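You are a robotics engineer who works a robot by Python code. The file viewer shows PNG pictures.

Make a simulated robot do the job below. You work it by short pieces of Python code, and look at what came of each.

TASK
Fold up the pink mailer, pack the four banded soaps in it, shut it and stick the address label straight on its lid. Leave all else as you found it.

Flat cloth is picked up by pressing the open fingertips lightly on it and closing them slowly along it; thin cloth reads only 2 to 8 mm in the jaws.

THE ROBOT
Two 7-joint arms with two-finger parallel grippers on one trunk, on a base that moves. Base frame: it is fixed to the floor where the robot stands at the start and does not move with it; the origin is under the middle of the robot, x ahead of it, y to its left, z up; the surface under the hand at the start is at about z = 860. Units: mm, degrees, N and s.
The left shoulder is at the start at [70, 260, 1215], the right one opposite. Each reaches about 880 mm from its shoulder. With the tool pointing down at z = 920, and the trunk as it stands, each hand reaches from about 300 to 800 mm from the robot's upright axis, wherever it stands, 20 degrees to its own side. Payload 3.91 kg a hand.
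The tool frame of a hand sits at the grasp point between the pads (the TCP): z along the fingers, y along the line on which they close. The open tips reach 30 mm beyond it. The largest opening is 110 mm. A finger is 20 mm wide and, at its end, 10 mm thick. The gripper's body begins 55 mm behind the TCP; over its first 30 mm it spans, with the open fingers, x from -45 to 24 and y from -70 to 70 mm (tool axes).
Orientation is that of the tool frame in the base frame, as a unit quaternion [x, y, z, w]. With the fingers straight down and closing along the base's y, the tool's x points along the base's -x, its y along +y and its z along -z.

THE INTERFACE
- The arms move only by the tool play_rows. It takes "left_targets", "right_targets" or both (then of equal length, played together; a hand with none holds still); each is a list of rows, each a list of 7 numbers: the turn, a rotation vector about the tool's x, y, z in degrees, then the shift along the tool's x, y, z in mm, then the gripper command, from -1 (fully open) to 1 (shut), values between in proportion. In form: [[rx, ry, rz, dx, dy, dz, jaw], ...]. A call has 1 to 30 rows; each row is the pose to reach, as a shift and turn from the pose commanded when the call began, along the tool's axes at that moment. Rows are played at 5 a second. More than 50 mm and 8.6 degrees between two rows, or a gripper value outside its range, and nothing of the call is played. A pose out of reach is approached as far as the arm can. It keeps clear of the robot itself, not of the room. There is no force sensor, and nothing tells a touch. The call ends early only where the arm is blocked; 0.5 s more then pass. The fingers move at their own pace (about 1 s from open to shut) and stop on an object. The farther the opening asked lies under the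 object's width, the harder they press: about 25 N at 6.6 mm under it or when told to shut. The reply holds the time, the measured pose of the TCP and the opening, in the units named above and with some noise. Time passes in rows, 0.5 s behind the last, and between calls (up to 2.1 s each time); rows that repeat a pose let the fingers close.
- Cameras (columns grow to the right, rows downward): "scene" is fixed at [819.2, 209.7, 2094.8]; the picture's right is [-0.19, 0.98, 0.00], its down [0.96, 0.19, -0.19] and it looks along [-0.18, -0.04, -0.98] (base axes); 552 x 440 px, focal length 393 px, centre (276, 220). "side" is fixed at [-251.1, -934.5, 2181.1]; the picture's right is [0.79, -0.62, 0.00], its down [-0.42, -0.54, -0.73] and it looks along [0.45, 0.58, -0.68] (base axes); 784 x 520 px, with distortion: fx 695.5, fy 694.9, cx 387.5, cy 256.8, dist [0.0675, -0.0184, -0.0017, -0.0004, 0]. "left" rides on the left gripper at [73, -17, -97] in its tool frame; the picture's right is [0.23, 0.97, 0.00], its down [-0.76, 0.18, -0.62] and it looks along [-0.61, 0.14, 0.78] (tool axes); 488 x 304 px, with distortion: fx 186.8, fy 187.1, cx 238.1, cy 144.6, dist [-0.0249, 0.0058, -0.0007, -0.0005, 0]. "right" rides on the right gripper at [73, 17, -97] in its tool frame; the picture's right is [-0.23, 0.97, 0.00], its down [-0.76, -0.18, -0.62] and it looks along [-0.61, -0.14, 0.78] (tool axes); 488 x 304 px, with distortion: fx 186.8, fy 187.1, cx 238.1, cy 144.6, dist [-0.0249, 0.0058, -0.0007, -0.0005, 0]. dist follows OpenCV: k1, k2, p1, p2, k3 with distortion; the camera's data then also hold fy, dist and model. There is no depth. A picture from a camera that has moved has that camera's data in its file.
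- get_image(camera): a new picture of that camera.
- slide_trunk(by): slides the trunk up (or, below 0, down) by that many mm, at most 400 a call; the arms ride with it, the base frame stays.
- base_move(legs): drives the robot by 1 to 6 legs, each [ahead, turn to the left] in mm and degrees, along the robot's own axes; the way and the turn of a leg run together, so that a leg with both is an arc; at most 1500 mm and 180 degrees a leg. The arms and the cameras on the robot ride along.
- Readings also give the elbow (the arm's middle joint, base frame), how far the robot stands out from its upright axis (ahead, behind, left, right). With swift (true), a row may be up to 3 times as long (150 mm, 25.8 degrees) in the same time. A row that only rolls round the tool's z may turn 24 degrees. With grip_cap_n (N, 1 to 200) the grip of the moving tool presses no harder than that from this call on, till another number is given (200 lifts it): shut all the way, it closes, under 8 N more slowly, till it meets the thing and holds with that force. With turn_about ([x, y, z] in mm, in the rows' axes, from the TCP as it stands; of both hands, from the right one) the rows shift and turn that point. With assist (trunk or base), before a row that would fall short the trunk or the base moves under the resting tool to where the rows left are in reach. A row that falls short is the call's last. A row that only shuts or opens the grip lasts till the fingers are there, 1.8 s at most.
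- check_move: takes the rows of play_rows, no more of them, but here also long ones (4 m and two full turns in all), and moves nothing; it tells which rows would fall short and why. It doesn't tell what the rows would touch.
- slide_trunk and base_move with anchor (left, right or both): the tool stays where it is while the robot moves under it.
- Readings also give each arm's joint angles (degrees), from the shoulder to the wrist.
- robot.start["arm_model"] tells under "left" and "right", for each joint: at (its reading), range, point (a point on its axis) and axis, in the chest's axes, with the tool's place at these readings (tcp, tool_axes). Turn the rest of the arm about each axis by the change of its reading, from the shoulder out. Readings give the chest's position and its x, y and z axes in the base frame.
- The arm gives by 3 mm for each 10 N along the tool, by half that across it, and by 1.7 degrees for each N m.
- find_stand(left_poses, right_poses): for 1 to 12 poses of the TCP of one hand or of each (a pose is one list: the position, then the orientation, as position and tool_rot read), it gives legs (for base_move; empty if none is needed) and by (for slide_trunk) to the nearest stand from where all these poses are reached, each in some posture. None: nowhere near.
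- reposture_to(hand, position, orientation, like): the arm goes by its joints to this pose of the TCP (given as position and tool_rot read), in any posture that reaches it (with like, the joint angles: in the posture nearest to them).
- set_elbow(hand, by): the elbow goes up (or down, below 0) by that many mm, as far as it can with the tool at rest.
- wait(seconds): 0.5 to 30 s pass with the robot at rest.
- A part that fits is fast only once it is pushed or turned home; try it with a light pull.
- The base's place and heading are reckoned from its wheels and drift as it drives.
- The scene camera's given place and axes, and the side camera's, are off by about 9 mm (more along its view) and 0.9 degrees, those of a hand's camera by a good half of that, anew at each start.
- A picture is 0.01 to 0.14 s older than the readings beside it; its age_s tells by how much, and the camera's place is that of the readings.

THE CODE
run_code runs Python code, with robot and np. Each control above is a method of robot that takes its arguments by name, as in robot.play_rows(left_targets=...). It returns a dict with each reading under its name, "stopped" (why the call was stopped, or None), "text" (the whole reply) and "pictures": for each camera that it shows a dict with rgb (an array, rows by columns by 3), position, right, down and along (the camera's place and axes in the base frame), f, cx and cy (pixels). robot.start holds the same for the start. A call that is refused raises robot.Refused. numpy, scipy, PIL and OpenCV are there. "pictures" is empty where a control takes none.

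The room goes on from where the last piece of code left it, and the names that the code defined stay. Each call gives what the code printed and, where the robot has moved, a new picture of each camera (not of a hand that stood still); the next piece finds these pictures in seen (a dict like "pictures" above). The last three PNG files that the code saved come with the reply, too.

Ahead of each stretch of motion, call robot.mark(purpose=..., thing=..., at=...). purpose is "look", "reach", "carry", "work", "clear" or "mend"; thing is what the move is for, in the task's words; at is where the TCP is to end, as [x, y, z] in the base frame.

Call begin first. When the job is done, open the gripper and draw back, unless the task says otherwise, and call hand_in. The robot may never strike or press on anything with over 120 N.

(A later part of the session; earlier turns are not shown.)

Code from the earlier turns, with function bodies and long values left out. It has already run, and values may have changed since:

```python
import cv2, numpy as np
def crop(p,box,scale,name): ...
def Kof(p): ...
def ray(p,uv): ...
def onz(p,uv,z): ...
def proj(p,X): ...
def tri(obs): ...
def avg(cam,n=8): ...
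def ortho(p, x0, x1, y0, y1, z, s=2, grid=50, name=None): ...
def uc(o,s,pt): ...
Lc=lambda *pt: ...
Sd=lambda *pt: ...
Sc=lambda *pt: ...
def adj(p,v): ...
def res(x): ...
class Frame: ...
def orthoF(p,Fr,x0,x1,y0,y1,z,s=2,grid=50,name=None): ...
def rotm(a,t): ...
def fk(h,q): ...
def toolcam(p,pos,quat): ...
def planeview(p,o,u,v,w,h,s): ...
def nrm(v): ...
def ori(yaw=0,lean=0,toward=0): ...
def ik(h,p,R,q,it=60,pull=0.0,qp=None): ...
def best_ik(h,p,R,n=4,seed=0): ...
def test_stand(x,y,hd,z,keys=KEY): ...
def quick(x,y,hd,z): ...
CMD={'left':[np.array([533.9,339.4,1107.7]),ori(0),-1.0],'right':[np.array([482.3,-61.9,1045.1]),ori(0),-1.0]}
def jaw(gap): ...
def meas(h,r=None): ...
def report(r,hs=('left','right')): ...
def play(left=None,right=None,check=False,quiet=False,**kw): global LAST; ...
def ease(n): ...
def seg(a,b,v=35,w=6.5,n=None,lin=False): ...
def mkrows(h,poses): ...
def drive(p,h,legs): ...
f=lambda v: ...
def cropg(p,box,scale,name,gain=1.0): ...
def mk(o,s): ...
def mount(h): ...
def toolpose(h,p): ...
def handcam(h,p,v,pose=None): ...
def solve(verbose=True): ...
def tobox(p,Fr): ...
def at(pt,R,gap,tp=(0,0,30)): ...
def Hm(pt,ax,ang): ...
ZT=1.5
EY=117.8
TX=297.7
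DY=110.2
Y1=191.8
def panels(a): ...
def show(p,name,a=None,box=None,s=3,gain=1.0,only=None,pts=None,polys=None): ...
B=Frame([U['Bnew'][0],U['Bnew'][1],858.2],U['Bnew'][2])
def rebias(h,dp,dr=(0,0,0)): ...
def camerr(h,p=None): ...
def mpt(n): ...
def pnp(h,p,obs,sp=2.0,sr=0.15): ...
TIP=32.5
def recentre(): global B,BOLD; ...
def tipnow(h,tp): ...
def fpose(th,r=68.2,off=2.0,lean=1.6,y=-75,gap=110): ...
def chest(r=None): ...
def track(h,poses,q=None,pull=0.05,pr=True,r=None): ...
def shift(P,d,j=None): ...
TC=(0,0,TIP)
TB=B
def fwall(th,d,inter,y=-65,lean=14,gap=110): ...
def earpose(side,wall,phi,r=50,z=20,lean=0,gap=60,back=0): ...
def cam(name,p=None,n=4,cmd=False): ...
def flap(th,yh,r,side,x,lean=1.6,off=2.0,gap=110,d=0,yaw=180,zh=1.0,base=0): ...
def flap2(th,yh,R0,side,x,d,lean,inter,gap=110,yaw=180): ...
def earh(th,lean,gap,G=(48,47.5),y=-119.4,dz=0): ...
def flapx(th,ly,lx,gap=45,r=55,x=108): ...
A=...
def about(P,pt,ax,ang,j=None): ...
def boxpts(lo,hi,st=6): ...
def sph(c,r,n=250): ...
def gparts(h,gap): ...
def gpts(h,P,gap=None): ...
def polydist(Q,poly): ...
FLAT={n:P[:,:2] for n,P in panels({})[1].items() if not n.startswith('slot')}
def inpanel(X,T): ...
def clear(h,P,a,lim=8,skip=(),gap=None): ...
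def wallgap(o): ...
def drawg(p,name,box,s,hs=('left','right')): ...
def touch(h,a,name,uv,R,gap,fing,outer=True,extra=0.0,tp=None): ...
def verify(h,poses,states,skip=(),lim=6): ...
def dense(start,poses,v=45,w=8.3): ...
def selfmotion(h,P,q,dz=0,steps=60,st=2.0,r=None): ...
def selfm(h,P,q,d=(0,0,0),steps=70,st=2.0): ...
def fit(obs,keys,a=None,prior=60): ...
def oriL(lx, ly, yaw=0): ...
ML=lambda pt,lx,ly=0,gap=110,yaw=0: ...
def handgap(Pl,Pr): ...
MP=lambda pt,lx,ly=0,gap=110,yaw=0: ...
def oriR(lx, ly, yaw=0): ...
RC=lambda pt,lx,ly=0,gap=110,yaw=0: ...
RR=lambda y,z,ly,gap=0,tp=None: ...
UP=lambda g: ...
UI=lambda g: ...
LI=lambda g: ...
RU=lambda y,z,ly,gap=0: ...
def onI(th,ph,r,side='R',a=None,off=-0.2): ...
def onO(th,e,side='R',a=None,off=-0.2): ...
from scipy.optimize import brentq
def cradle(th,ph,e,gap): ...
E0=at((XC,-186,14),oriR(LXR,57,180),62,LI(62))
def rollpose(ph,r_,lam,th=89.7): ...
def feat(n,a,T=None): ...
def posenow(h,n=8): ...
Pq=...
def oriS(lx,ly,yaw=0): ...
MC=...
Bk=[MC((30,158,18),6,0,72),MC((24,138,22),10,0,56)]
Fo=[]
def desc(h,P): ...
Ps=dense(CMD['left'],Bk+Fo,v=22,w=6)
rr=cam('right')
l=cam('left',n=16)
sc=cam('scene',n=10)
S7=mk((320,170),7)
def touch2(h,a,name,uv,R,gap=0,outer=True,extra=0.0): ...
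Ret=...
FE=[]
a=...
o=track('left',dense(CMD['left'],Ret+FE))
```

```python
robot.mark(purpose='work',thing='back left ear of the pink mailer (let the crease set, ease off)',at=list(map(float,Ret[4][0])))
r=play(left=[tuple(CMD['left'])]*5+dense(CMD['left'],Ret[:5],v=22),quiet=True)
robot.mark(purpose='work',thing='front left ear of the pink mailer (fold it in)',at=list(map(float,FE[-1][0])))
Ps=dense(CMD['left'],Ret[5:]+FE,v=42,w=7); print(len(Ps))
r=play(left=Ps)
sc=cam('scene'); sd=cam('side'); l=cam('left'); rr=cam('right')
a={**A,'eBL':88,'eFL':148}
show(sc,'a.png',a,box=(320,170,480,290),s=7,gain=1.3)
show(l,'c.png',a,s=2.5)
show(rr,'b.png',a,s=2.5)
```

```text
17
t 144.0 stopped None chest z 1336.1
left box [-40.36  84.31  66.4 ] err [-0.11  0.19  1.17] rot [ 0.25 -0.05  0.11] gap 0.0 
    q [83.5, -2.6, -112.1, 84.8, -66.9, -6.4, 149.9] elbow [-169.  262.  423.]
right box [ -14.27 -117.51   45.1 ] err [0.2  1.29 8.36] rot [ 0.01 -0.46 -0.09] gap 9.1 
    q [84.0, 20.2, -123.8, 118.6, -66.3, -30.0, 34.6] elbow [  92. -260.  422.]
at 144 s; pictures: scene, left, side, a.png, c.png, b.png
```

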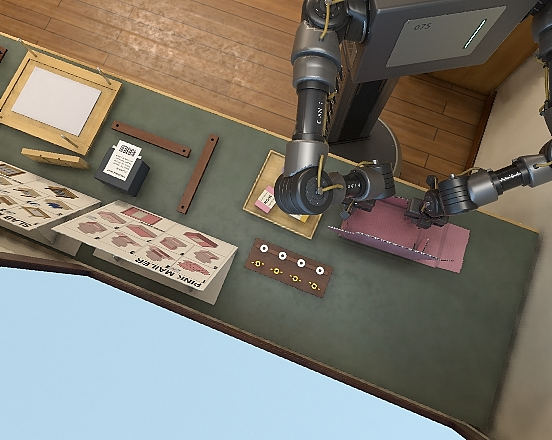

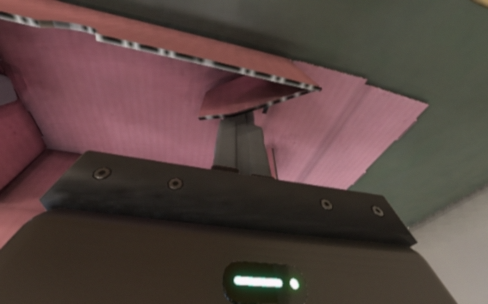

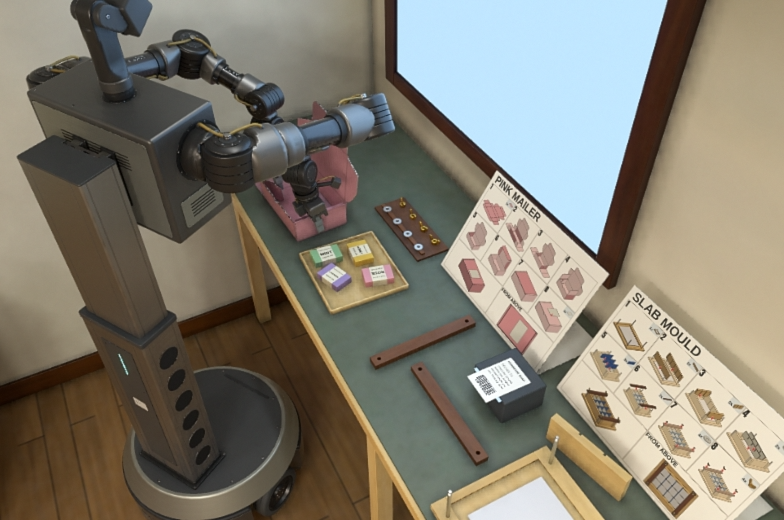

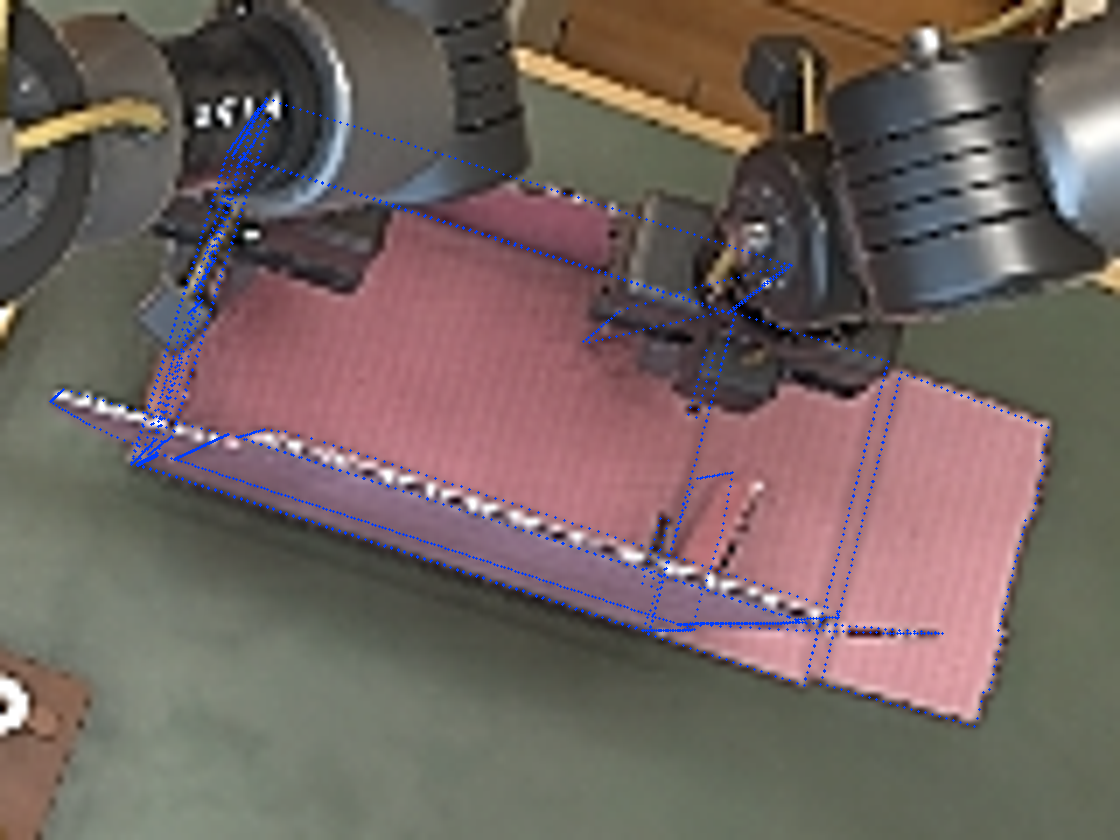

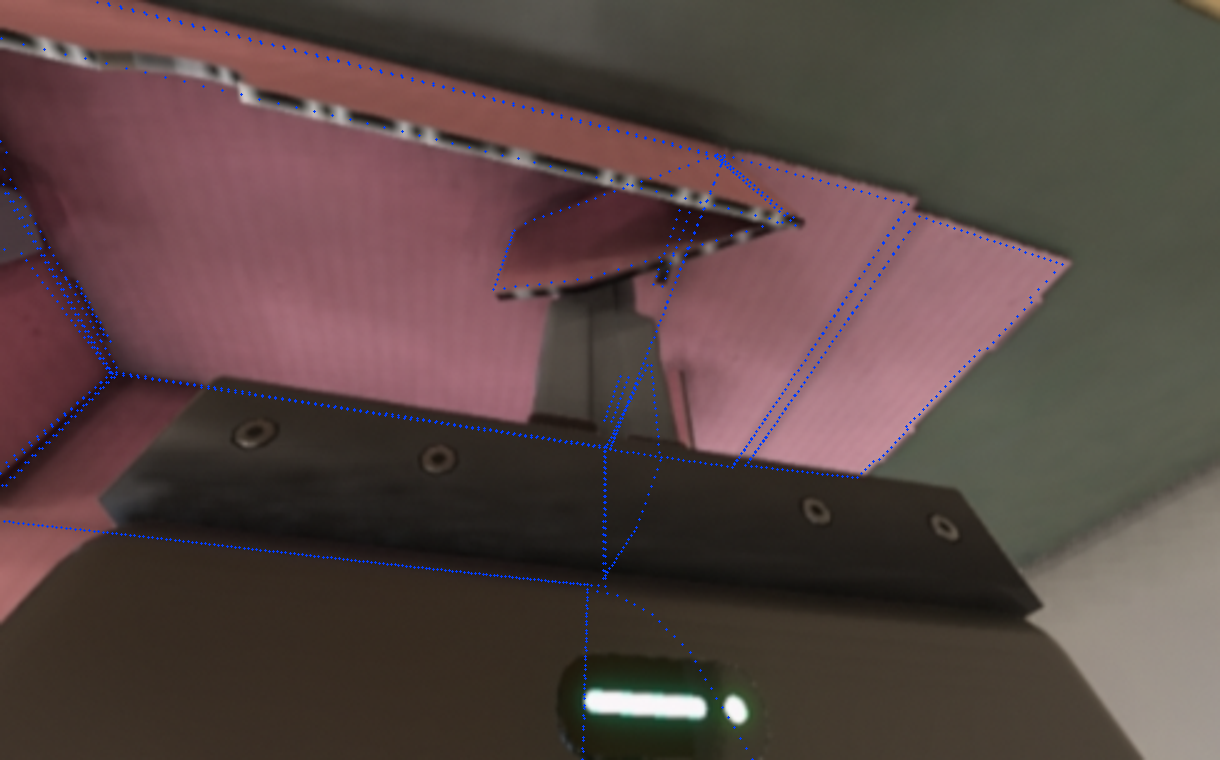

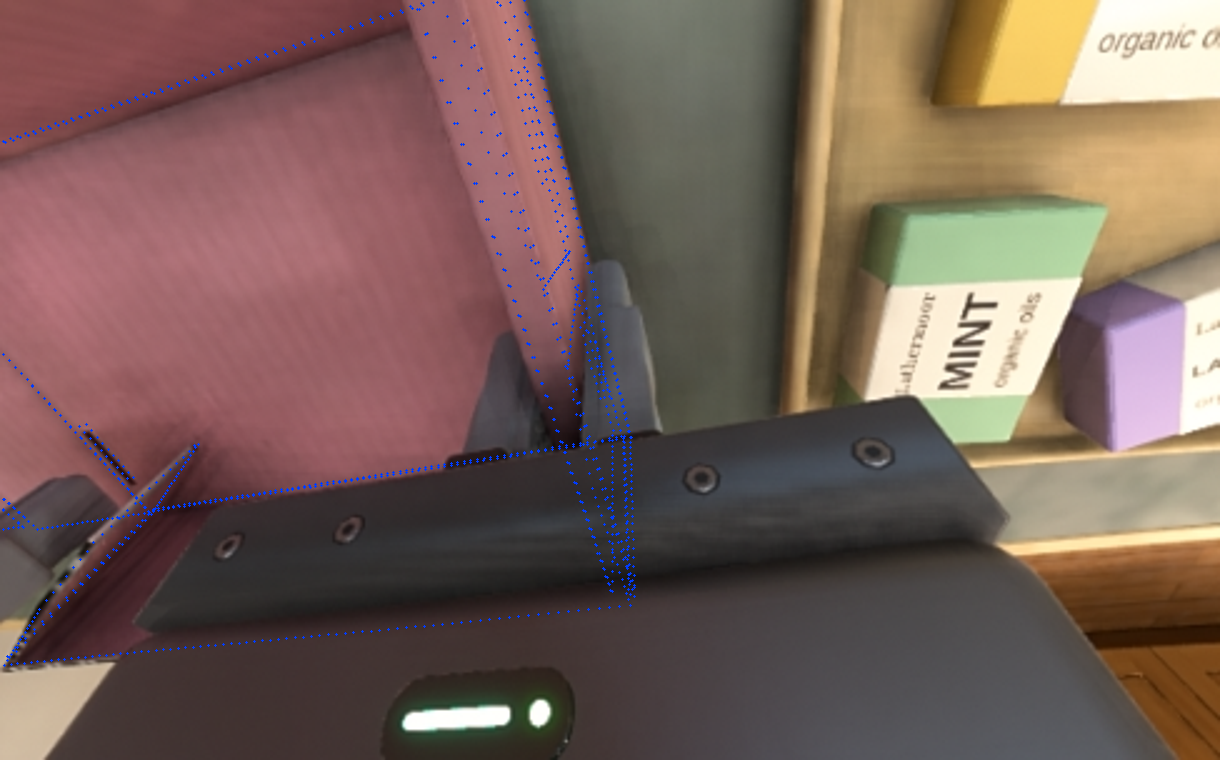

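```python
def ispose(P): 
    try: return len(P)==3 and np.shape(P[0])==(3,) and np.shape(P[1])==(3,3)
    except: return False
names=[k for k,v in list(globals().items()) if isinstance(v,list) and len(v)>1 and not ispose(v) and all(ispose(x) for x in v)]
print(names)
def descR(P):
    Rl=B.R.T@P[1]; g=(1-P[2])*55
    ly=np.degrees(np.arctan2(Rl[1,2],-Rl[2,2]))
    f=lambda tp:np.round(B.l(P[0]+P[1]@np.array(tp,float)),1)
    return f"UP {f(UP(g))} LI {f(LI(g))} ly {ly:.1f} gap {g:.1f}"
for k in names:
    v=globals()[k]; Rl=B.R.T@v[0][1]
    if Rl[1,1]<-0.3 and B.l(v[0][0])[1]<-90 and len(v)<16:
        print(k)
        for P in v: print('   ',descR(P))
```

```text
['Rr', 'Lr', 'ps', 'Rel', 'R1_', 'Up', 'Cl', 'App', 'Fo', 'Pr', 'path', 'Rd', 'Out', 'Hop', 'Hd', 'Ex', 'Dn', 'Dd', 'Sw', 'W1', 'Lw', 'up', 'ro', 'dn', 'Rp', 'later', 'Lseq', 'S2', 'Lb', 'S3', 'E1', 'E2', 'Rs', 'Lf', 'Ls', 'E3', 'E4', 'Lo', 'Fl', 'Bk', 'Ps', 'Ret', 'FE']
later
    UP [ -40.4 -119.5   18.7] LI [ -40.3 -126.8   13.6] ly 35.1 gap 0.0
    UP [-40.5 -95.   64.7] LI [ -40.5 -101.7   58.7] ly 42.0 gap 0.0
    UP [-40.8 -55.7  80.8] LI [-40.7 -61.5  73.9] ly 50.0 gap 0.0
    UP [-41.  -15.7  60.8] LI [-41.  -21.5  53.9] ly 50.0 gap 0.0
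    UP [-41.5  56.8 122.6] LI [-41.2   6.   62.1] ly 50.0 gap 70.0
    UP [-41.6  66.8  98. ] LI [-41.2   7.1  63.5] ly 30.1 gap 60.0
    UP [-41.6  75.3  73.4] LI [-41.2   8.6  55.6] ly 15.1 gap 60.0
    UP [-41.3  24.2  13.3] LI [-41.2   5.2  13.3] ly 0.1 gap 10.0
S2
    UP [ -28.  -153.7   24. ] LI [ -27.8 -161.1   18.8] ly 35.2 gap 0.0
    UP [ -28.2 -146.7   16. ] LI [ -28.  -154.1   10.8] ly 35.2 gap 0.0
    UP [ -28.5 -135.7   14.5] LI [ -28.3 -143.1    9.3] ly 35.2 gap 0.0
    UP [ -28.7 -131.7   18. ] LI [ -28.4 -138.9   12.6] ly 37.2 gap 0.0
    UP [ -28.8 -126.7   28. ] LI [ -28.6 -133.7   22.3] ly 39.2 gap 0.0
    UP [ -29.1 -118.7   44. ] LI [ -28.9 -125.4   38. ] ly 42.2 gap 0.0
    UP [ -29.4 -107.8   58. ] LI [ -29.2 -114.1   51.6] ly 45.2 gap 0.0
    UP [-29.8 -95.8  68. ] LI [ -29.6 -101.9   61.4] ly 47.2 gap 0.0
S3
    UP [-29.8 -95.8  68. ] LI [ -29.6 -101.9   61.4] ly 47.2 gap 0.0
    UP [-31.2 -93.8  67.9] LI [-31.  -99.9  61.3] ly 47.2 gap 0.0
    UP [-31.4 -87.2  72.9] LI [-31.2 -93.2  66.3] ly 48.2 gap 0.0
    UP [-31.9 -72.   82.4] LI [-31.7 -77.9  75.6] ly 49.2 gap 0.0
    UP [-32.3 -59.   89.7] LI [-32.1 -64.7  82.8] ly 50.2 gap 0.0
    UP [-32.7 -46.3  94.9] LI [-32.5 -51.9  87.9] ly 51.2 gap 0.0
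at 144 s; pictures: none, as the robot has not moved
```

```python
A.update(eBL=77)
XL=-4
LUP=lambda g:(0,-g/2-9,TIP); LUI=lambda g:(0,-g/2,TIP); LLI=lambda g:(0,g/2,TIP)
def LU(y,z,ly,gap=0,x=None): return at((XL if x is None else x,y,z),oriS(0,ly,0),gap,LUP(gap))
def cradleL(th,ph,e,gap):
    p1=onO(th,e,'L'); r_=brentq(lambda r_:np.linalg.norm(onI(th,ph,r_,'L')-p1)-gap,5,90); p2=onI(th,ph,r_,'L')
    lam=np.degrees(np.arctan2(p2[1]-p1[1],p1[0]-p2[0]))
    return at((XL,*p1),oriS(0,lam,0),gap,LLI(gap)),r_,lam
def rollposeL(ph,r_,lam,th=89.7):
    p2=onI(th,ph,r_,'L'); d=np.array([-np.cos(np.radians(lam)),np.sin(np.radians(lam))])
    a_,b_=onO(th,0,'L'),onO(th,60,'L'); t=np.linalg.solve(np.c_[-d,a_-b_],a_-p2)
    gap=t[0]; return at((XL,*p2),oriS(0,lam,0),gap,LUI(gap)),gap
def descL(P):
    Rl=B.R.T@P[1]; g=(1-P[2])*55
    ly=np.degrees(np.arctan2(-Rl[1,2],-Rl[2,2]))
    f=lambda tp:np.round(B.l(P[0]+P[1]@np.array(tp,float)),1)
    return f"UP {f(LUP(g))} UI {f(LUI(g))[1:]} LI {f(LLI(g))[1:]} ly {ly:.1f} gap {g:.1f}"
Go=[FE[8],FE[7],FE[6],FE[5],MC((-27,165,33),2,5),MC((-18,205,40),1,15),LU(255,48,28,x=-8),LU(284,38,35)]
Un=[LU(279,24,35),LU(272,16,35),LU(261,14.5,35),LU(257,18,37),LU(252,28,39),LU(244,44,42),LU(233,58,45),LU(221,68,47),LU(212.5,73,48),LU(197,82,49),LU(184,90,50),LU(171.6,95,51)]
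Cr=[cradleL(*s,54) for s in[(22,117,8),(35,112,9),(50,106,10),(65,100,11),(78,95,12),(89,92,13)]]
for P,r_,lam in Cr: print(descL(P),round(r_,1))
o=track('left',dense(CMD['left'],Go+Un+[at((XL,186,14),oriS(0,57,0),62,LLI(62))]+[c[0] for c in Cr],v=20,w=4)); print(wallgap(o))
for x in o[::3]: print(np.round(x[0]),np.round(x[2][3]),np.round(x[2][4]),np.round(x[2][5]))
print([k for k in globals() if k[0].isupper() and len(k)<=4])
```

```text
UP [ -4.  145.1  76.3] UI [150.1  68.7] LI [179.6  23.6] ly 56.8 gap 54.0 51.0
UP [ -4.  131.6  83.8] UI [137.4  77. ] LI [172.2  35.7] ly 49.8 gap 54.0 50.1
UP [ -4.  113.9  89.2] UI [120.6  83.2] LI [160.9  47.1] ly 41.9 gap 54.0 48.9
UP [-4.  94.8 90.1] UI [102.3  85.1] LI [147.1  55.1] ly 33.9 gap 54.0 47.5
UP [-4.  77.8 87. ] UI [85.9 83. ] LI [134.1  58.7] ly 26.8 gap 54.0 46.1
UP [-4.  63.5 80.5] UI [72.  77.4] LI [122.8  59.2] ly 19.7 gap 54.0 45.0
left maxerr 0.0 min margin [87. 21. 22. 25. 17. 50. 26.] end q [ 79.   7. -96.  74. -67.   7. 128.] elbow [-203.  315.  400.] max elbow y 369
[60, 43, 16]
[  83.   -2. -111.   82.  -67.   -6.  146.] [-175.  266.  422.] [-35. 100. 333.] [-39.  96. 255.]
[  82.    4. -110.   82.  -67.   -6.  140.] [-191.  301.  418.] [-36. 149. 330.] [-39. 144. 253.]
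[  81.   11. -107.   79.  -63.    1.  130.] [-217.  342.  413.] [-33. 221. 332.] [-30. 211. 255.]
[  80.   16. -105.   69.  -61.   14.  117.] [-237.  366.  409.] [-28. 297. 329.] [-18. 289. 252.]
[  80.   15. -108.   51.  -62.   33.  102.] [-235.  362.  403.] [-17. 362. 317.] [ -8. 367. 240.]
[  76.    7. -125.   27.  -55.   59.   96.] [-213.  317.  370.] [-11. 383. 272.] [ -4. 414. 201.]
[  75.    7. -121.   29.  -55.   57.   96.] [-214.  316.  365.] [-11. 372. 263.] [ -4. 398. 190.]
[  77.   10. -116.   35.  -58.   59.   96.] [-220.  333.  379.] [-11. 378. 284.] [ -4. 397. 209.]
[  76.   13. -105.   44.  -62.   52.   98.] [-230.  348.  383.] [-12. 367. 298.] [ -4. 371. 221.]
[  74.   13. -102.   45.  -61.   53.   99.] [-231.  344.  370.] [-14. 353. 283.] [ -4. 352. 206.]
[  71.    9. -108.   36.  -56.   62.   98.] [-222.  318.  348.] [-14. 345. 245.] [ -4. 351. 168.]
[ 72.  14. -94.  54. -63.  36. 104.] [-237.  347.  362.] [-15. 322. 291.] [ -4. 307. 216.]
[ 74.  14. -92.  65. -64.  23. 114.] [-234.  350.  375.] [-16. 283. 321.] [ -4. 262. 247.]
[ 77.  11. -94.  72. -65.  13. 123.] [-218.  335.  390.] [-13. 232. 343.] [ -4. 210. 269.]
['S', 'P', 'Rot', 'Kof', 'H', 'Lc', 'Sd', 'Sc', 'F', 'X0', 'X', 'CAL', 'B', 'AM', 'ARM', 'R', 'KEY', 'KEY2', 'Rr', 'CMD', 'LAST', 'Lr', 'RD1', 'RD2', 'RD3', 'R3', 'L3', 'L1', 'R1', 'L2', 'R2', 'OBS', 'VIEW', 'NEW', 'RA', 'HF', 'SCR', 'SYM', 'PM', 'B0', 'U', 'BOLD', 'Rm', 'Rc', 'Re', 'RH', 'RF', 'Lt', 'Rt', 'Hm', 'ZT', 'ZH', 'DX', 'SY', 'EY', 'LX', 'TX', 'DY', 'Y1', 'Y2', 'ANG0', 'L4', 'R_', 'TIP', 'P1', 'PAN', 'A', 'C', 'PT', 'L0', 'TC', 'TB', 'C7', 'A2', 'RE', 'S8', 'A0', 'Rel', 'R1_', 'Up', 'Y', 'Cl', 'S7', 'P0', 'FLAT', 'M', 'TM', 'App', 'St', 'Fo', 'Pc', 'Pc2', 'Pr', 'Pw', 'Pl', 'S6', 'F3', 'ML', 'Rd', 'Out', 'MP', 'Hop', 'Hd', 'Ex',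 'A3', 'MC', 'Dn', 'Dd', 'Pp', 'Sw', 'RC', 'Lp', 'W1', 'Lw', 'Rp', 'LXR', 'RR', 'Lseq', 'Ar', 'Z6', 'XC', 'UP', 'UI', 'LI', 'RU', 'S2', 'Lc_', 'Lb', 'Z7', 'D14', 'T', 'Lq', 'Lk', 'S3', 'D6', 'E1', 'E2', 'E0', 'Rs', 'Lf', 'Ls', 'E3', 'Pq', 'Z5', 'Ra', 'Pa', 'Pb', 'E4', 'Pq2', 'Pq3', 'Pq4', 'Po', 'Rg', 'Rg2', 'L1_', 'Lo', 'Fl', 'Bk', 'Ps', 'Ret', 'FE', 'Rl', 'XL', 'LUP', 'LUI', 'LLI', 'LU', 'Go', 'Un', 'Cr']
at 144 s; pictures: none, as the robot has not moved
```

```python
RH=tuple(CMD['right'])
rollR=lambda ang:about(RH,(0,-121.9,0),(1,0,0),ang)
Go=[FE[8],FE[7],FE[6],FE[5],MC((-27,166,33),2,3,0),MC((-20,202,40),1,11,0),LU(236,50,19,x=-11),LU(268,46,26,x=-6)]
In=[LU(279,35,30),LU(277,22,30),LU(268,14.5,30),LU(258.5,13.5,30)]
for P,ro in zip(Go[4:]+In,[0,0,0,0.5,2,4,5,5]):
    print(descL(P),clear('left',P,{**A,'eFL':75,'roll':ro},lim=10), round(min(v[:,2].min() for v in gpts('left',P).values()),1))
o=track('left',dense(CMD['left'],Go+In,v=20,w=4)); print(wallgap(o))
o=track('right',[rollR(a) for a in(0,2,5,-2)])
l=cam('left',n=6); sc=cam('scene',n=6)
show(sc,'a.png',None,box=(400,150,552,400),s=4,polys=[[B.l(TB.w((x,380,0))) for x in(-207,425)]])
```

```text
UP [-27.  157.   33.5] UI [166.  33.] LI [166.  33.] ly 3.0 gap 0.0 [] 32.2
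UP [-20.  193.2  41.7] UI [202.  40.] LI [202.  40.] ly 11.0 gap 0.0 [] 38.1
UP [-11. 236.  50.] UI [244.5  47.1] LI [244.5  47.1] ly 19.0 gap 0.0 [] 44.1
UP [ -6. 268.  46.] UI [276.1  42.1] LI [276.1  42.1] ly 26.0 gap 0.0 [] 38.1
UP [ -4. 279.  35.] UI [286.8  30.5] LI [286.8  30.5] ly 30.0 gap 0.0 [] 26.0
UP [ -4. 277.  22.] UI [284.8  17.5] LI [284.8  17.5] ly 30.0 gap 0.0 [] 13.0
UP [ -4.  268.   14.5] UI [275.8  10. ] LI [275.8  10. ] ly 30.0 gap 0.0 [] 5.5
UP [ -4.  258.5  13.5] UI [266.3   9. ] LI [266.3   9. ] ly 30.0 gap 0.0 ['f-/iL:3'] 4.5
left maxerr 0.0 min margin [87. 21. 30. 32. 17. 69. 26.] end q [  76.   10. -113.   37.  -60.   41.   96.] elbow [-220.  330.  374.] max elbow y 366
[62, 52, 37]
right maxerr 0.0 min margin [ 88.  43.  24.  24.  14.  79. 139.] end q [  81.   20. -121.  116.  -70.  -29.   33.] elbow [  86. -259.  408.] max elbow y -259
at 144 s; pictures: a.png
```

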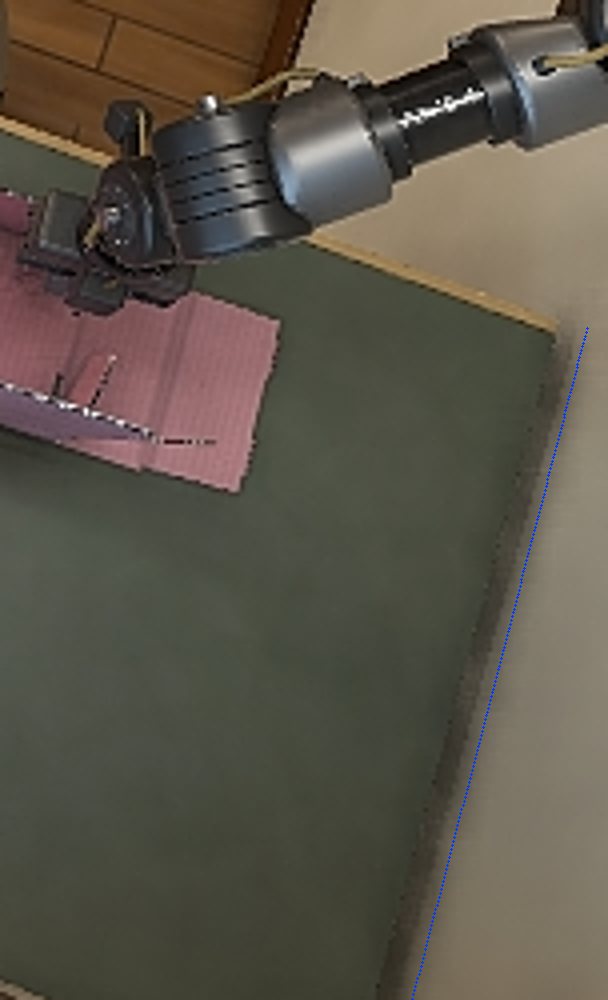

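```python
robot.mark(purpose='work',thing='front left ear of the pink mailer (let the crease set, ease off)',at=list(map(float,Go[4][0])))
r=play(left=[tuple(CMD['left'])]*8+dense(CMD['left'],Go[:4],v=22),quiet=True)
robot.mark(purpose='reach',thing='edge of the left side flap of the pink mailer',at=list(map(float,In[1][0])))
Lp=Go[4:]+In[:2]; Lp=dense(CMD['left'],Lp,v=48,w=8.4); print(len(Lp))
n=len(Lp); ro=[0]*(n-4)+[0.8,2.5,4.2,5.2]
r=play(left=Lp,right=[rollR(a) for a in ro])
sc=cam('scene'); sd=cam('side'); l=cam('left'); rr=cam('right')
a={**A,'eFL':75,'roll':5}
show(sc,'a.png',a,box=(320,170,480,290),s=7,gain=1.3)
show(l,'c.png',a,s=2.5)
show(rr,'b.png',a,s=2.5)
```

```text
7
t 148.8 stopped None chest z 1333.8
left box [ -4.55 303.42  44.1 ] err [-0.55  2.38 -1.55] rot [ 0.24  0.27 -0.  ] gap 0.0 
    q [78.7, 11.1, -120.9, 39.1, -53.9, 46.6, 101.0] elbow [-218.  341.  388.]
right box [ -14.49 -120.98   45.2 ] err [-0.02  1.17  8.33] rot [-0.37 -0.35  0.07] gap 9.1 
    q [83.1, 24.7, -123.3, 121.2, -62.1, -34.7, 30.7] elbow [  93. -285.  417.]
at 149 s; pictures: scene, right, left, side, a.png, c.png, b.png
```

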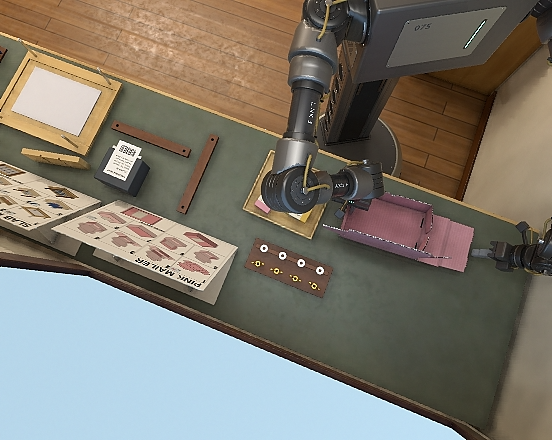

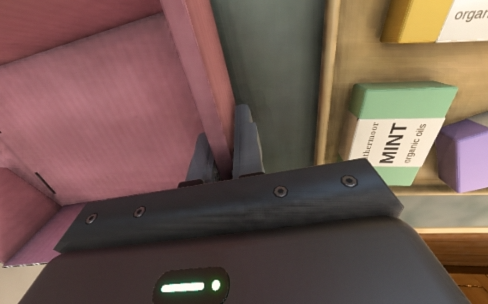

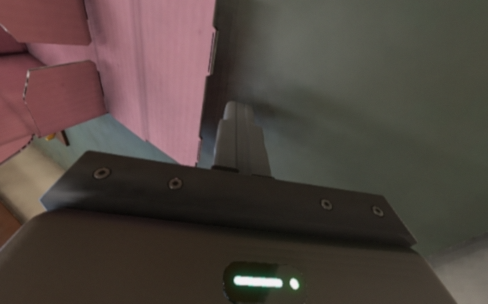

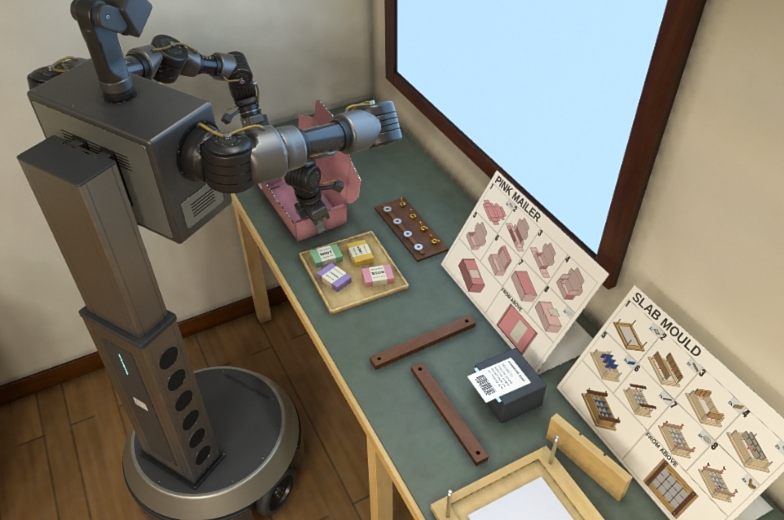

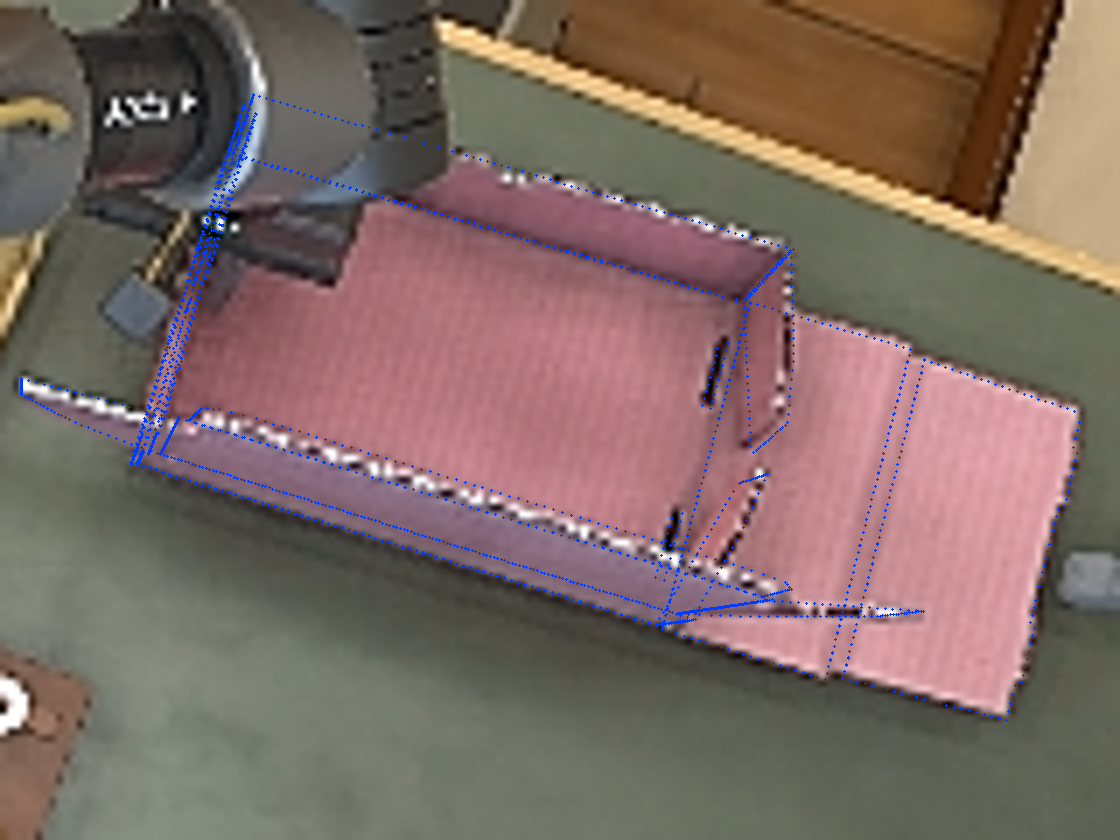

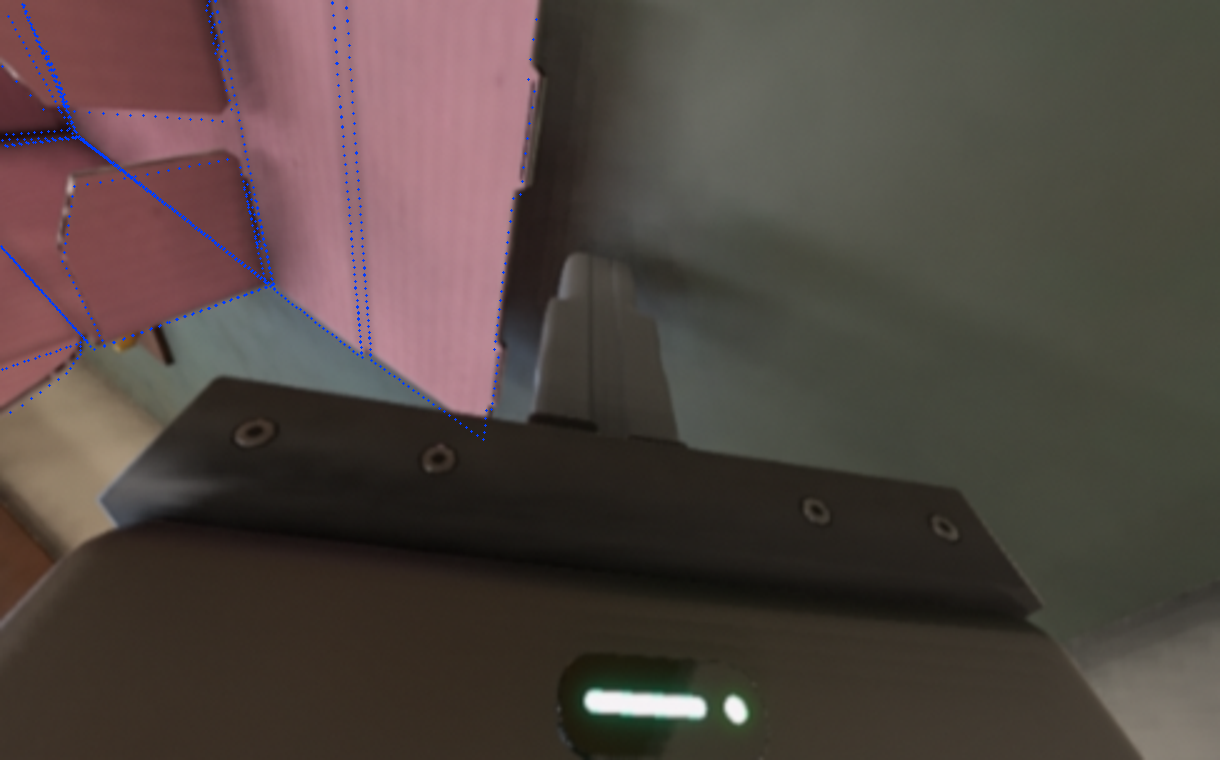

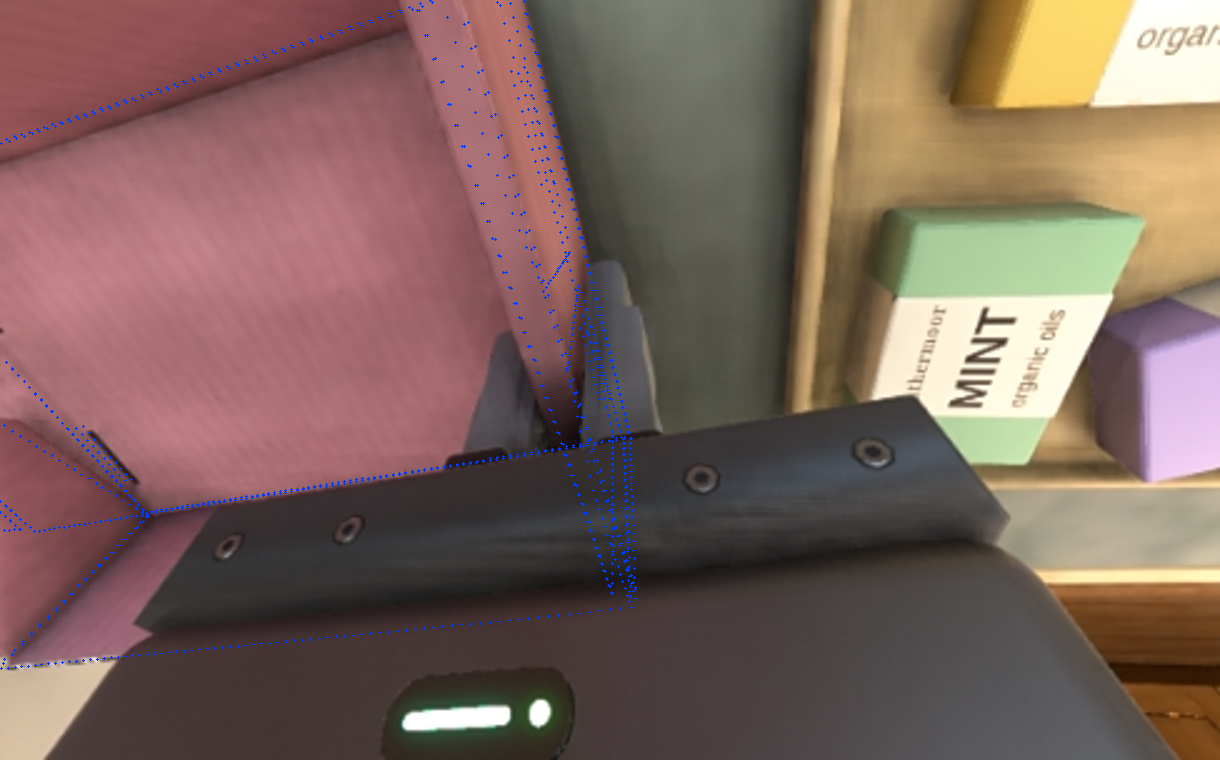

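```python
A.update(eFL=76)
camerr('left')
pn,Rn=posenow('left'); e=(pn-CMD['left'][0])@B.R; print(e)
Un=[LU(268,15.5,30),LU(258,14.5,30),LU(255,21,32),LU(250,32,36),LU(243,45,40),LU(233,58,44),LU(221,68,47)]
ro=[5.2,5.2,4.6,3,1,-0.8,-1.5]
o=track('left',Un); print(wallgap(o))
if np.abs(e).max()>1.2: rebias('left',e)
robot.mark(purpose='work',thing='left side flap of the pink mailer (lift it)',at=list(map(float,Un[-1][0])))
r=play(left=Un,right=[rollR(a) for a in ro])
sc=cam('scene'); sd=cam('side'); l=cam('left'); rr=cam('right')
a={**A,'oL':22,'iL':30}
show(sc,'a.png',a,box=(330,170,510,290),s=6,gain=1.3)
show(l,'c.png',a,s=2.5)
show(rr,'b.png',a,s=2.5)
```

```text
left camerr [-0.1   3.7   0.88] [ 0.2   0.2  -0.05]
[-0.1   3.7   0.88]
left maxerr 0.0 min margin [92. 34. 29. 37. 26. 58. 71.] end q [  77.   13. -112.   40.  -58.   57.   99.] elbow [-226.  346.  383.] max elbow y 346
[82, 53, 41]
t 150.7 stopped None chest z 1334.8
left box [ -4.59 246.98  82.5 ] err [-0.59 -3.93 -1.08] rot [-0.17 -0.01  0.14] gap 0.0 
    q [78.2, 13.9, -114.6, 44.5, -51.7, 56.9, 104.4] elbow [-228.  354.  387.]
right box [ -13.7  -117.94   45.  ] err [ 0.77 -0.1   8.35] rot [ 0.81 -0.29 -0.15] gap 9.1 
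    q [84.0, 19.7, -123.6, 118.1, -66.9, -29.2, 34.7] elbow [  88. -254.  419.]
at 151 s; pictures: scene, right, left, side, a.png, c.png, b.png
```

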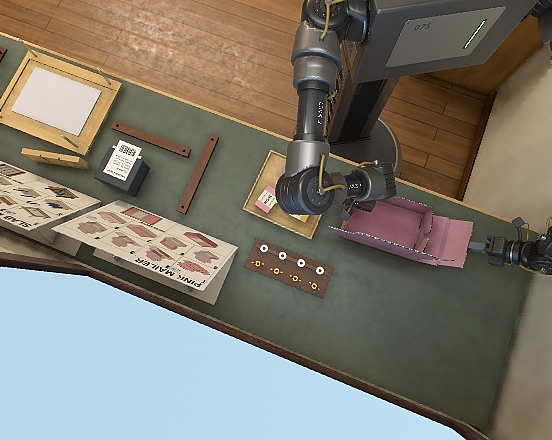

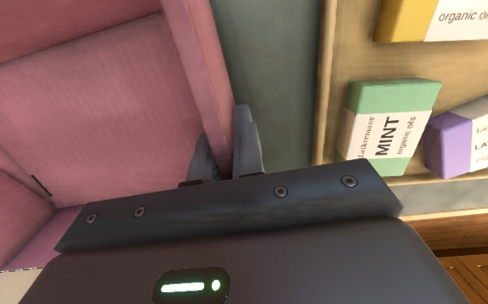

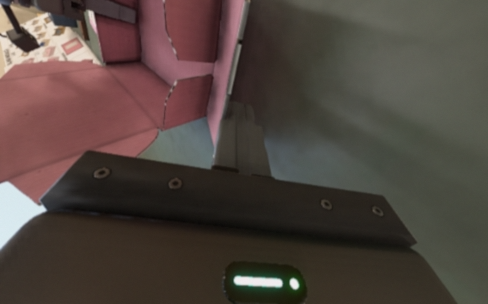

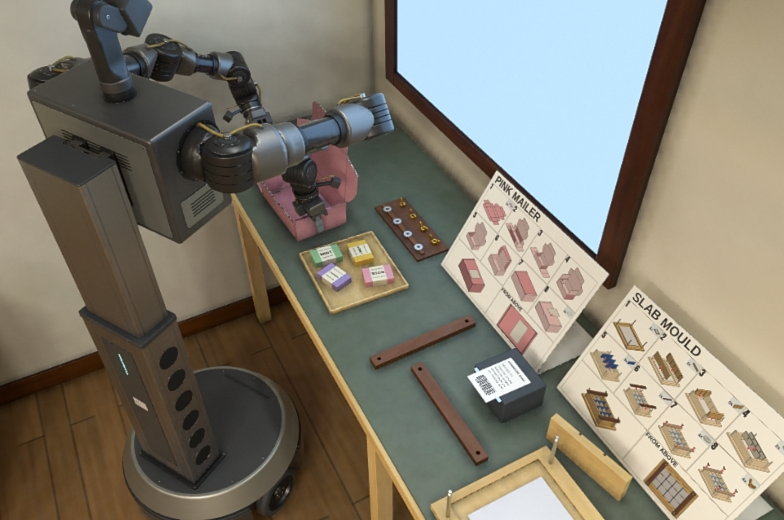

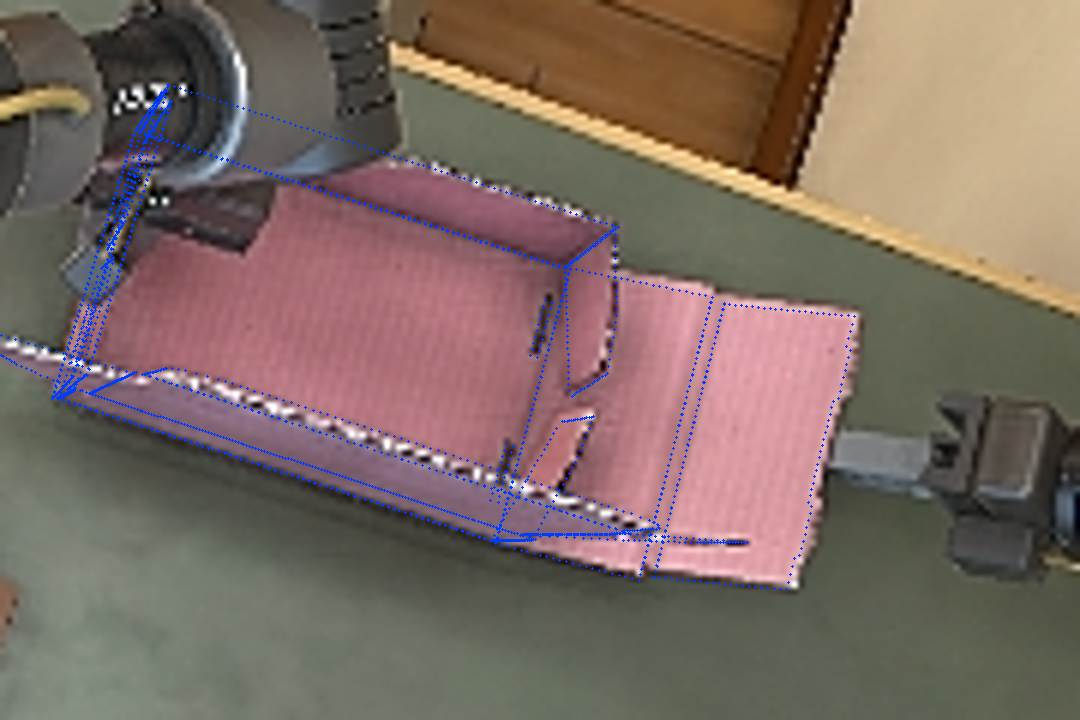

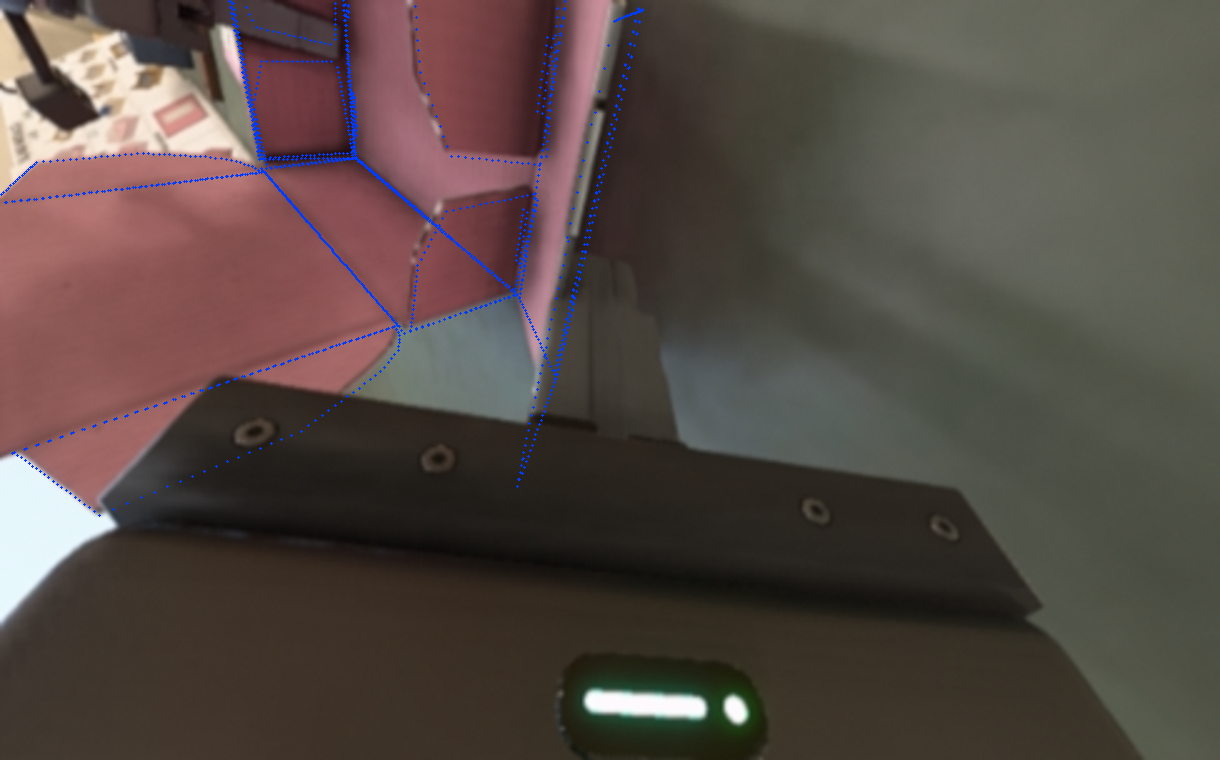

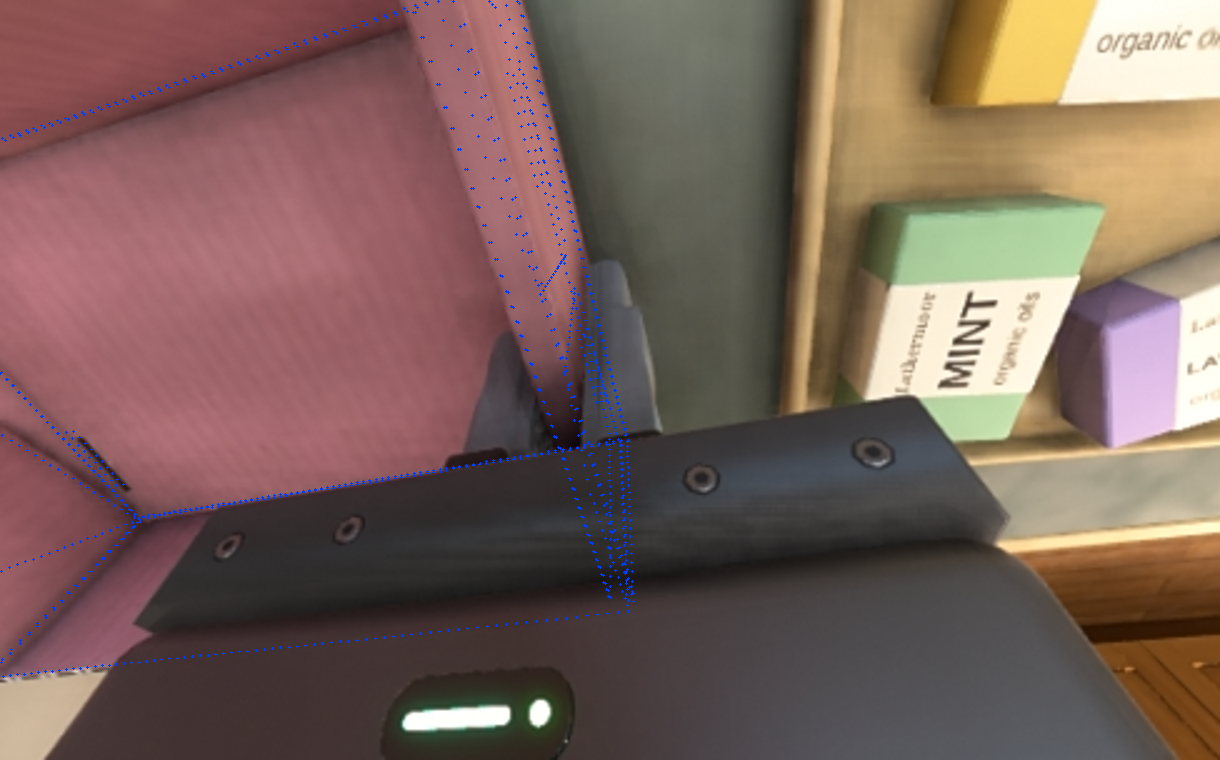

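```python
pn,Rn=posenow('left'); e=(pn-CMD['left'][0])@B.R; print('err',e); print(descL((pn,Rn,1.0)))
sc=cam('scene',n=8); l=cam('left',n=4)
S6b=mk((330,170),6); F25=mk((0,0),2.5)
a=fit([(sc,{('iL',-70.8,267.8):S6b(858,313),('iL',70.8,267.8):S6b(797,588),('oL',-77.3,Y1):S6b(712,287),('oL',77.3,Y1):S6b(640,577)}),(l,{('iL',-28,270):F25(572,236),('iL',-53,270):F25(600,108)})],['oL','iL'],{**A,'oL':24,'iL':30})
print(np.round(onI(a['oL'],a['iL'],50,'L'),1),np.round(onI(a['oL'],a['iL'],55,'L'),1))
for th,ph in[(25,40),(26,55),(26,68),(26,80),(25,95),(22,110)]: print(th,ph,np.round(onI(th,ph,53,'L'),1),np.round(onO(th,0,'L'),1))
print(desc('right',Pq), desc('right',E0) if ispose(E0) else None)
for k in['E1','E2','E3','E4']:
    print(k,len(globals()[k]))
    for P in globals()[k]: print('   ',descR(P))
```

```text
err [-0.22 -2.26  0.1 ]
UP [ -4.2 218.7  68.1] UI [224.8  61.5] LI [224.8  61.5] ly 47.1 gap 0.0
{'oL': 18.1, 'iL': 36.6} res [-1.5  0.6 -2.5  0.2 -0.1  2.1 -0.2  0.8  0.3 -0.8 -1.4  5.9]
[223.6  67.3] [226.5  71.4]
25 40 [213.4  83.4] [185.6  30. ]
26 55 [198.1  89.8] [185.1  31.1]
26 68 [185.5  91.1] [185.1  31.1]
26 80 [173.9  89.7] [185.1  31.1]
25 95 [161.7  84.1] [185.6  30. ]
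22 110 [153.6  74.5] [187.1  26.6]
tipc [-26.7  13.   18.2] z-axis [ 0.17  0.   -0.98] y-axis [ 0.01 -1.   -0.  ] gap 0 tipc [-22.9 -43.6  40.9] z-axis [ 0.15  0.83 -0.54] y-axis [ 0.02 -0.54 -0.84] gap 62
E1 8
    UP [-32.7 -44.1  89.9] LI [-32.3 -58.6  72.1] ly 51.2 gap 14.0
    UP [-32.8 -41.3  89.1] LI [-32.1 -64.5  60.3] ly 51.2 gap 28.0
    UP [-32.9 -38.5  88.1] LI [-31.9 -70.5  48.4] ly 51.2 gap 42.0
    UP [-33.  -36.2  86. ] LI [-31.7 -75.6  35.6] ly 52.2 gap 55.0
    UP [-33.  -34.2  83.6] LI [-31.6 -80.3  24.5] ly 52.2 gap 66.0
    UP [-33.2 -30.8  81.8] LI [-31.7 -75.9  21.9] ly 53.2 gap 66.0
    UP [-33.3 -27.4  78. ] LI [-31.9 -70.4  16.5] ly 55.2 gap 66.0
    UP [-33.4 -24.3  75.6] LI [-32.1 -65.2  12.7] ly 57.2 gap 66.0
E2 9
    UP [-33.5 -18.5  76.3] LI [-32.5 -53.   23.6] ly 56.9 gap 54.0
    UP [-33.7 -14.1  81.4] LI [-32.6 -48.5  28.7] ly 57.0 gap 54.0
    UP [-33.9  -7.2  87. ] LI [-32.8 -43.3  35.4] ly 55.1 gap 54.0
    UP [-34.2   1.2  92.3] LI [-33.  -36.6  42. ] ly 53.2 gap 54.0
    UP [-34.5  13.   95.5] LI [-33.2 -28.3  48. ] ly 49.2 gap 54.0
    UP [-35.   26.6  96. ] LI [-33.5 -19.6  53.2] ly 43.0 gap 54.0
    UP [-35.4  40.   93.4] LI [-33.8 -11.1  56.6] ly 35.9 gap 54.0
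    UP [-35.8  52.5  87.7] LI [-34.   -3.2  58.5] ly 27.9 gap 54.0
    UP [-36.1  63.1  80.5] LI [-34.2   3.8  59.2] ly 20.0 gap 54.0
E3 3
    UP [-37.   64.7  45.6] LI [-36.6   8.2  45.6] ly 0.1 gap 47.5
    UP [-36.9  60.4  38.4] LI [-36.6   8.2  38.4] ly 0.1 gap 43.2
    UP [-36.9  55.1  31.9] LI [-36.6   8.3  31.9] ly 0.1 gap 37.8
E4 4
    UP [-36.8  48.6  26.3] LI [-36.6   8.3  26.3] ly 0.1 gap 31.3
    UP [-36.8  42.2  22. ] LI [-36.6   8.3  22. ] ly 0.1 gap 24.9
    UP [-36.8  36.1  18.9] LI [-36.6   8.4  18.9] ly 0.1 gap 18.7
    UP [-36.7  30.5  16.7] LI [-36.6   8.4  16.7] ly 0.1 gap 13.1
at 151 s; pictures: none, as the robot has not moved
```

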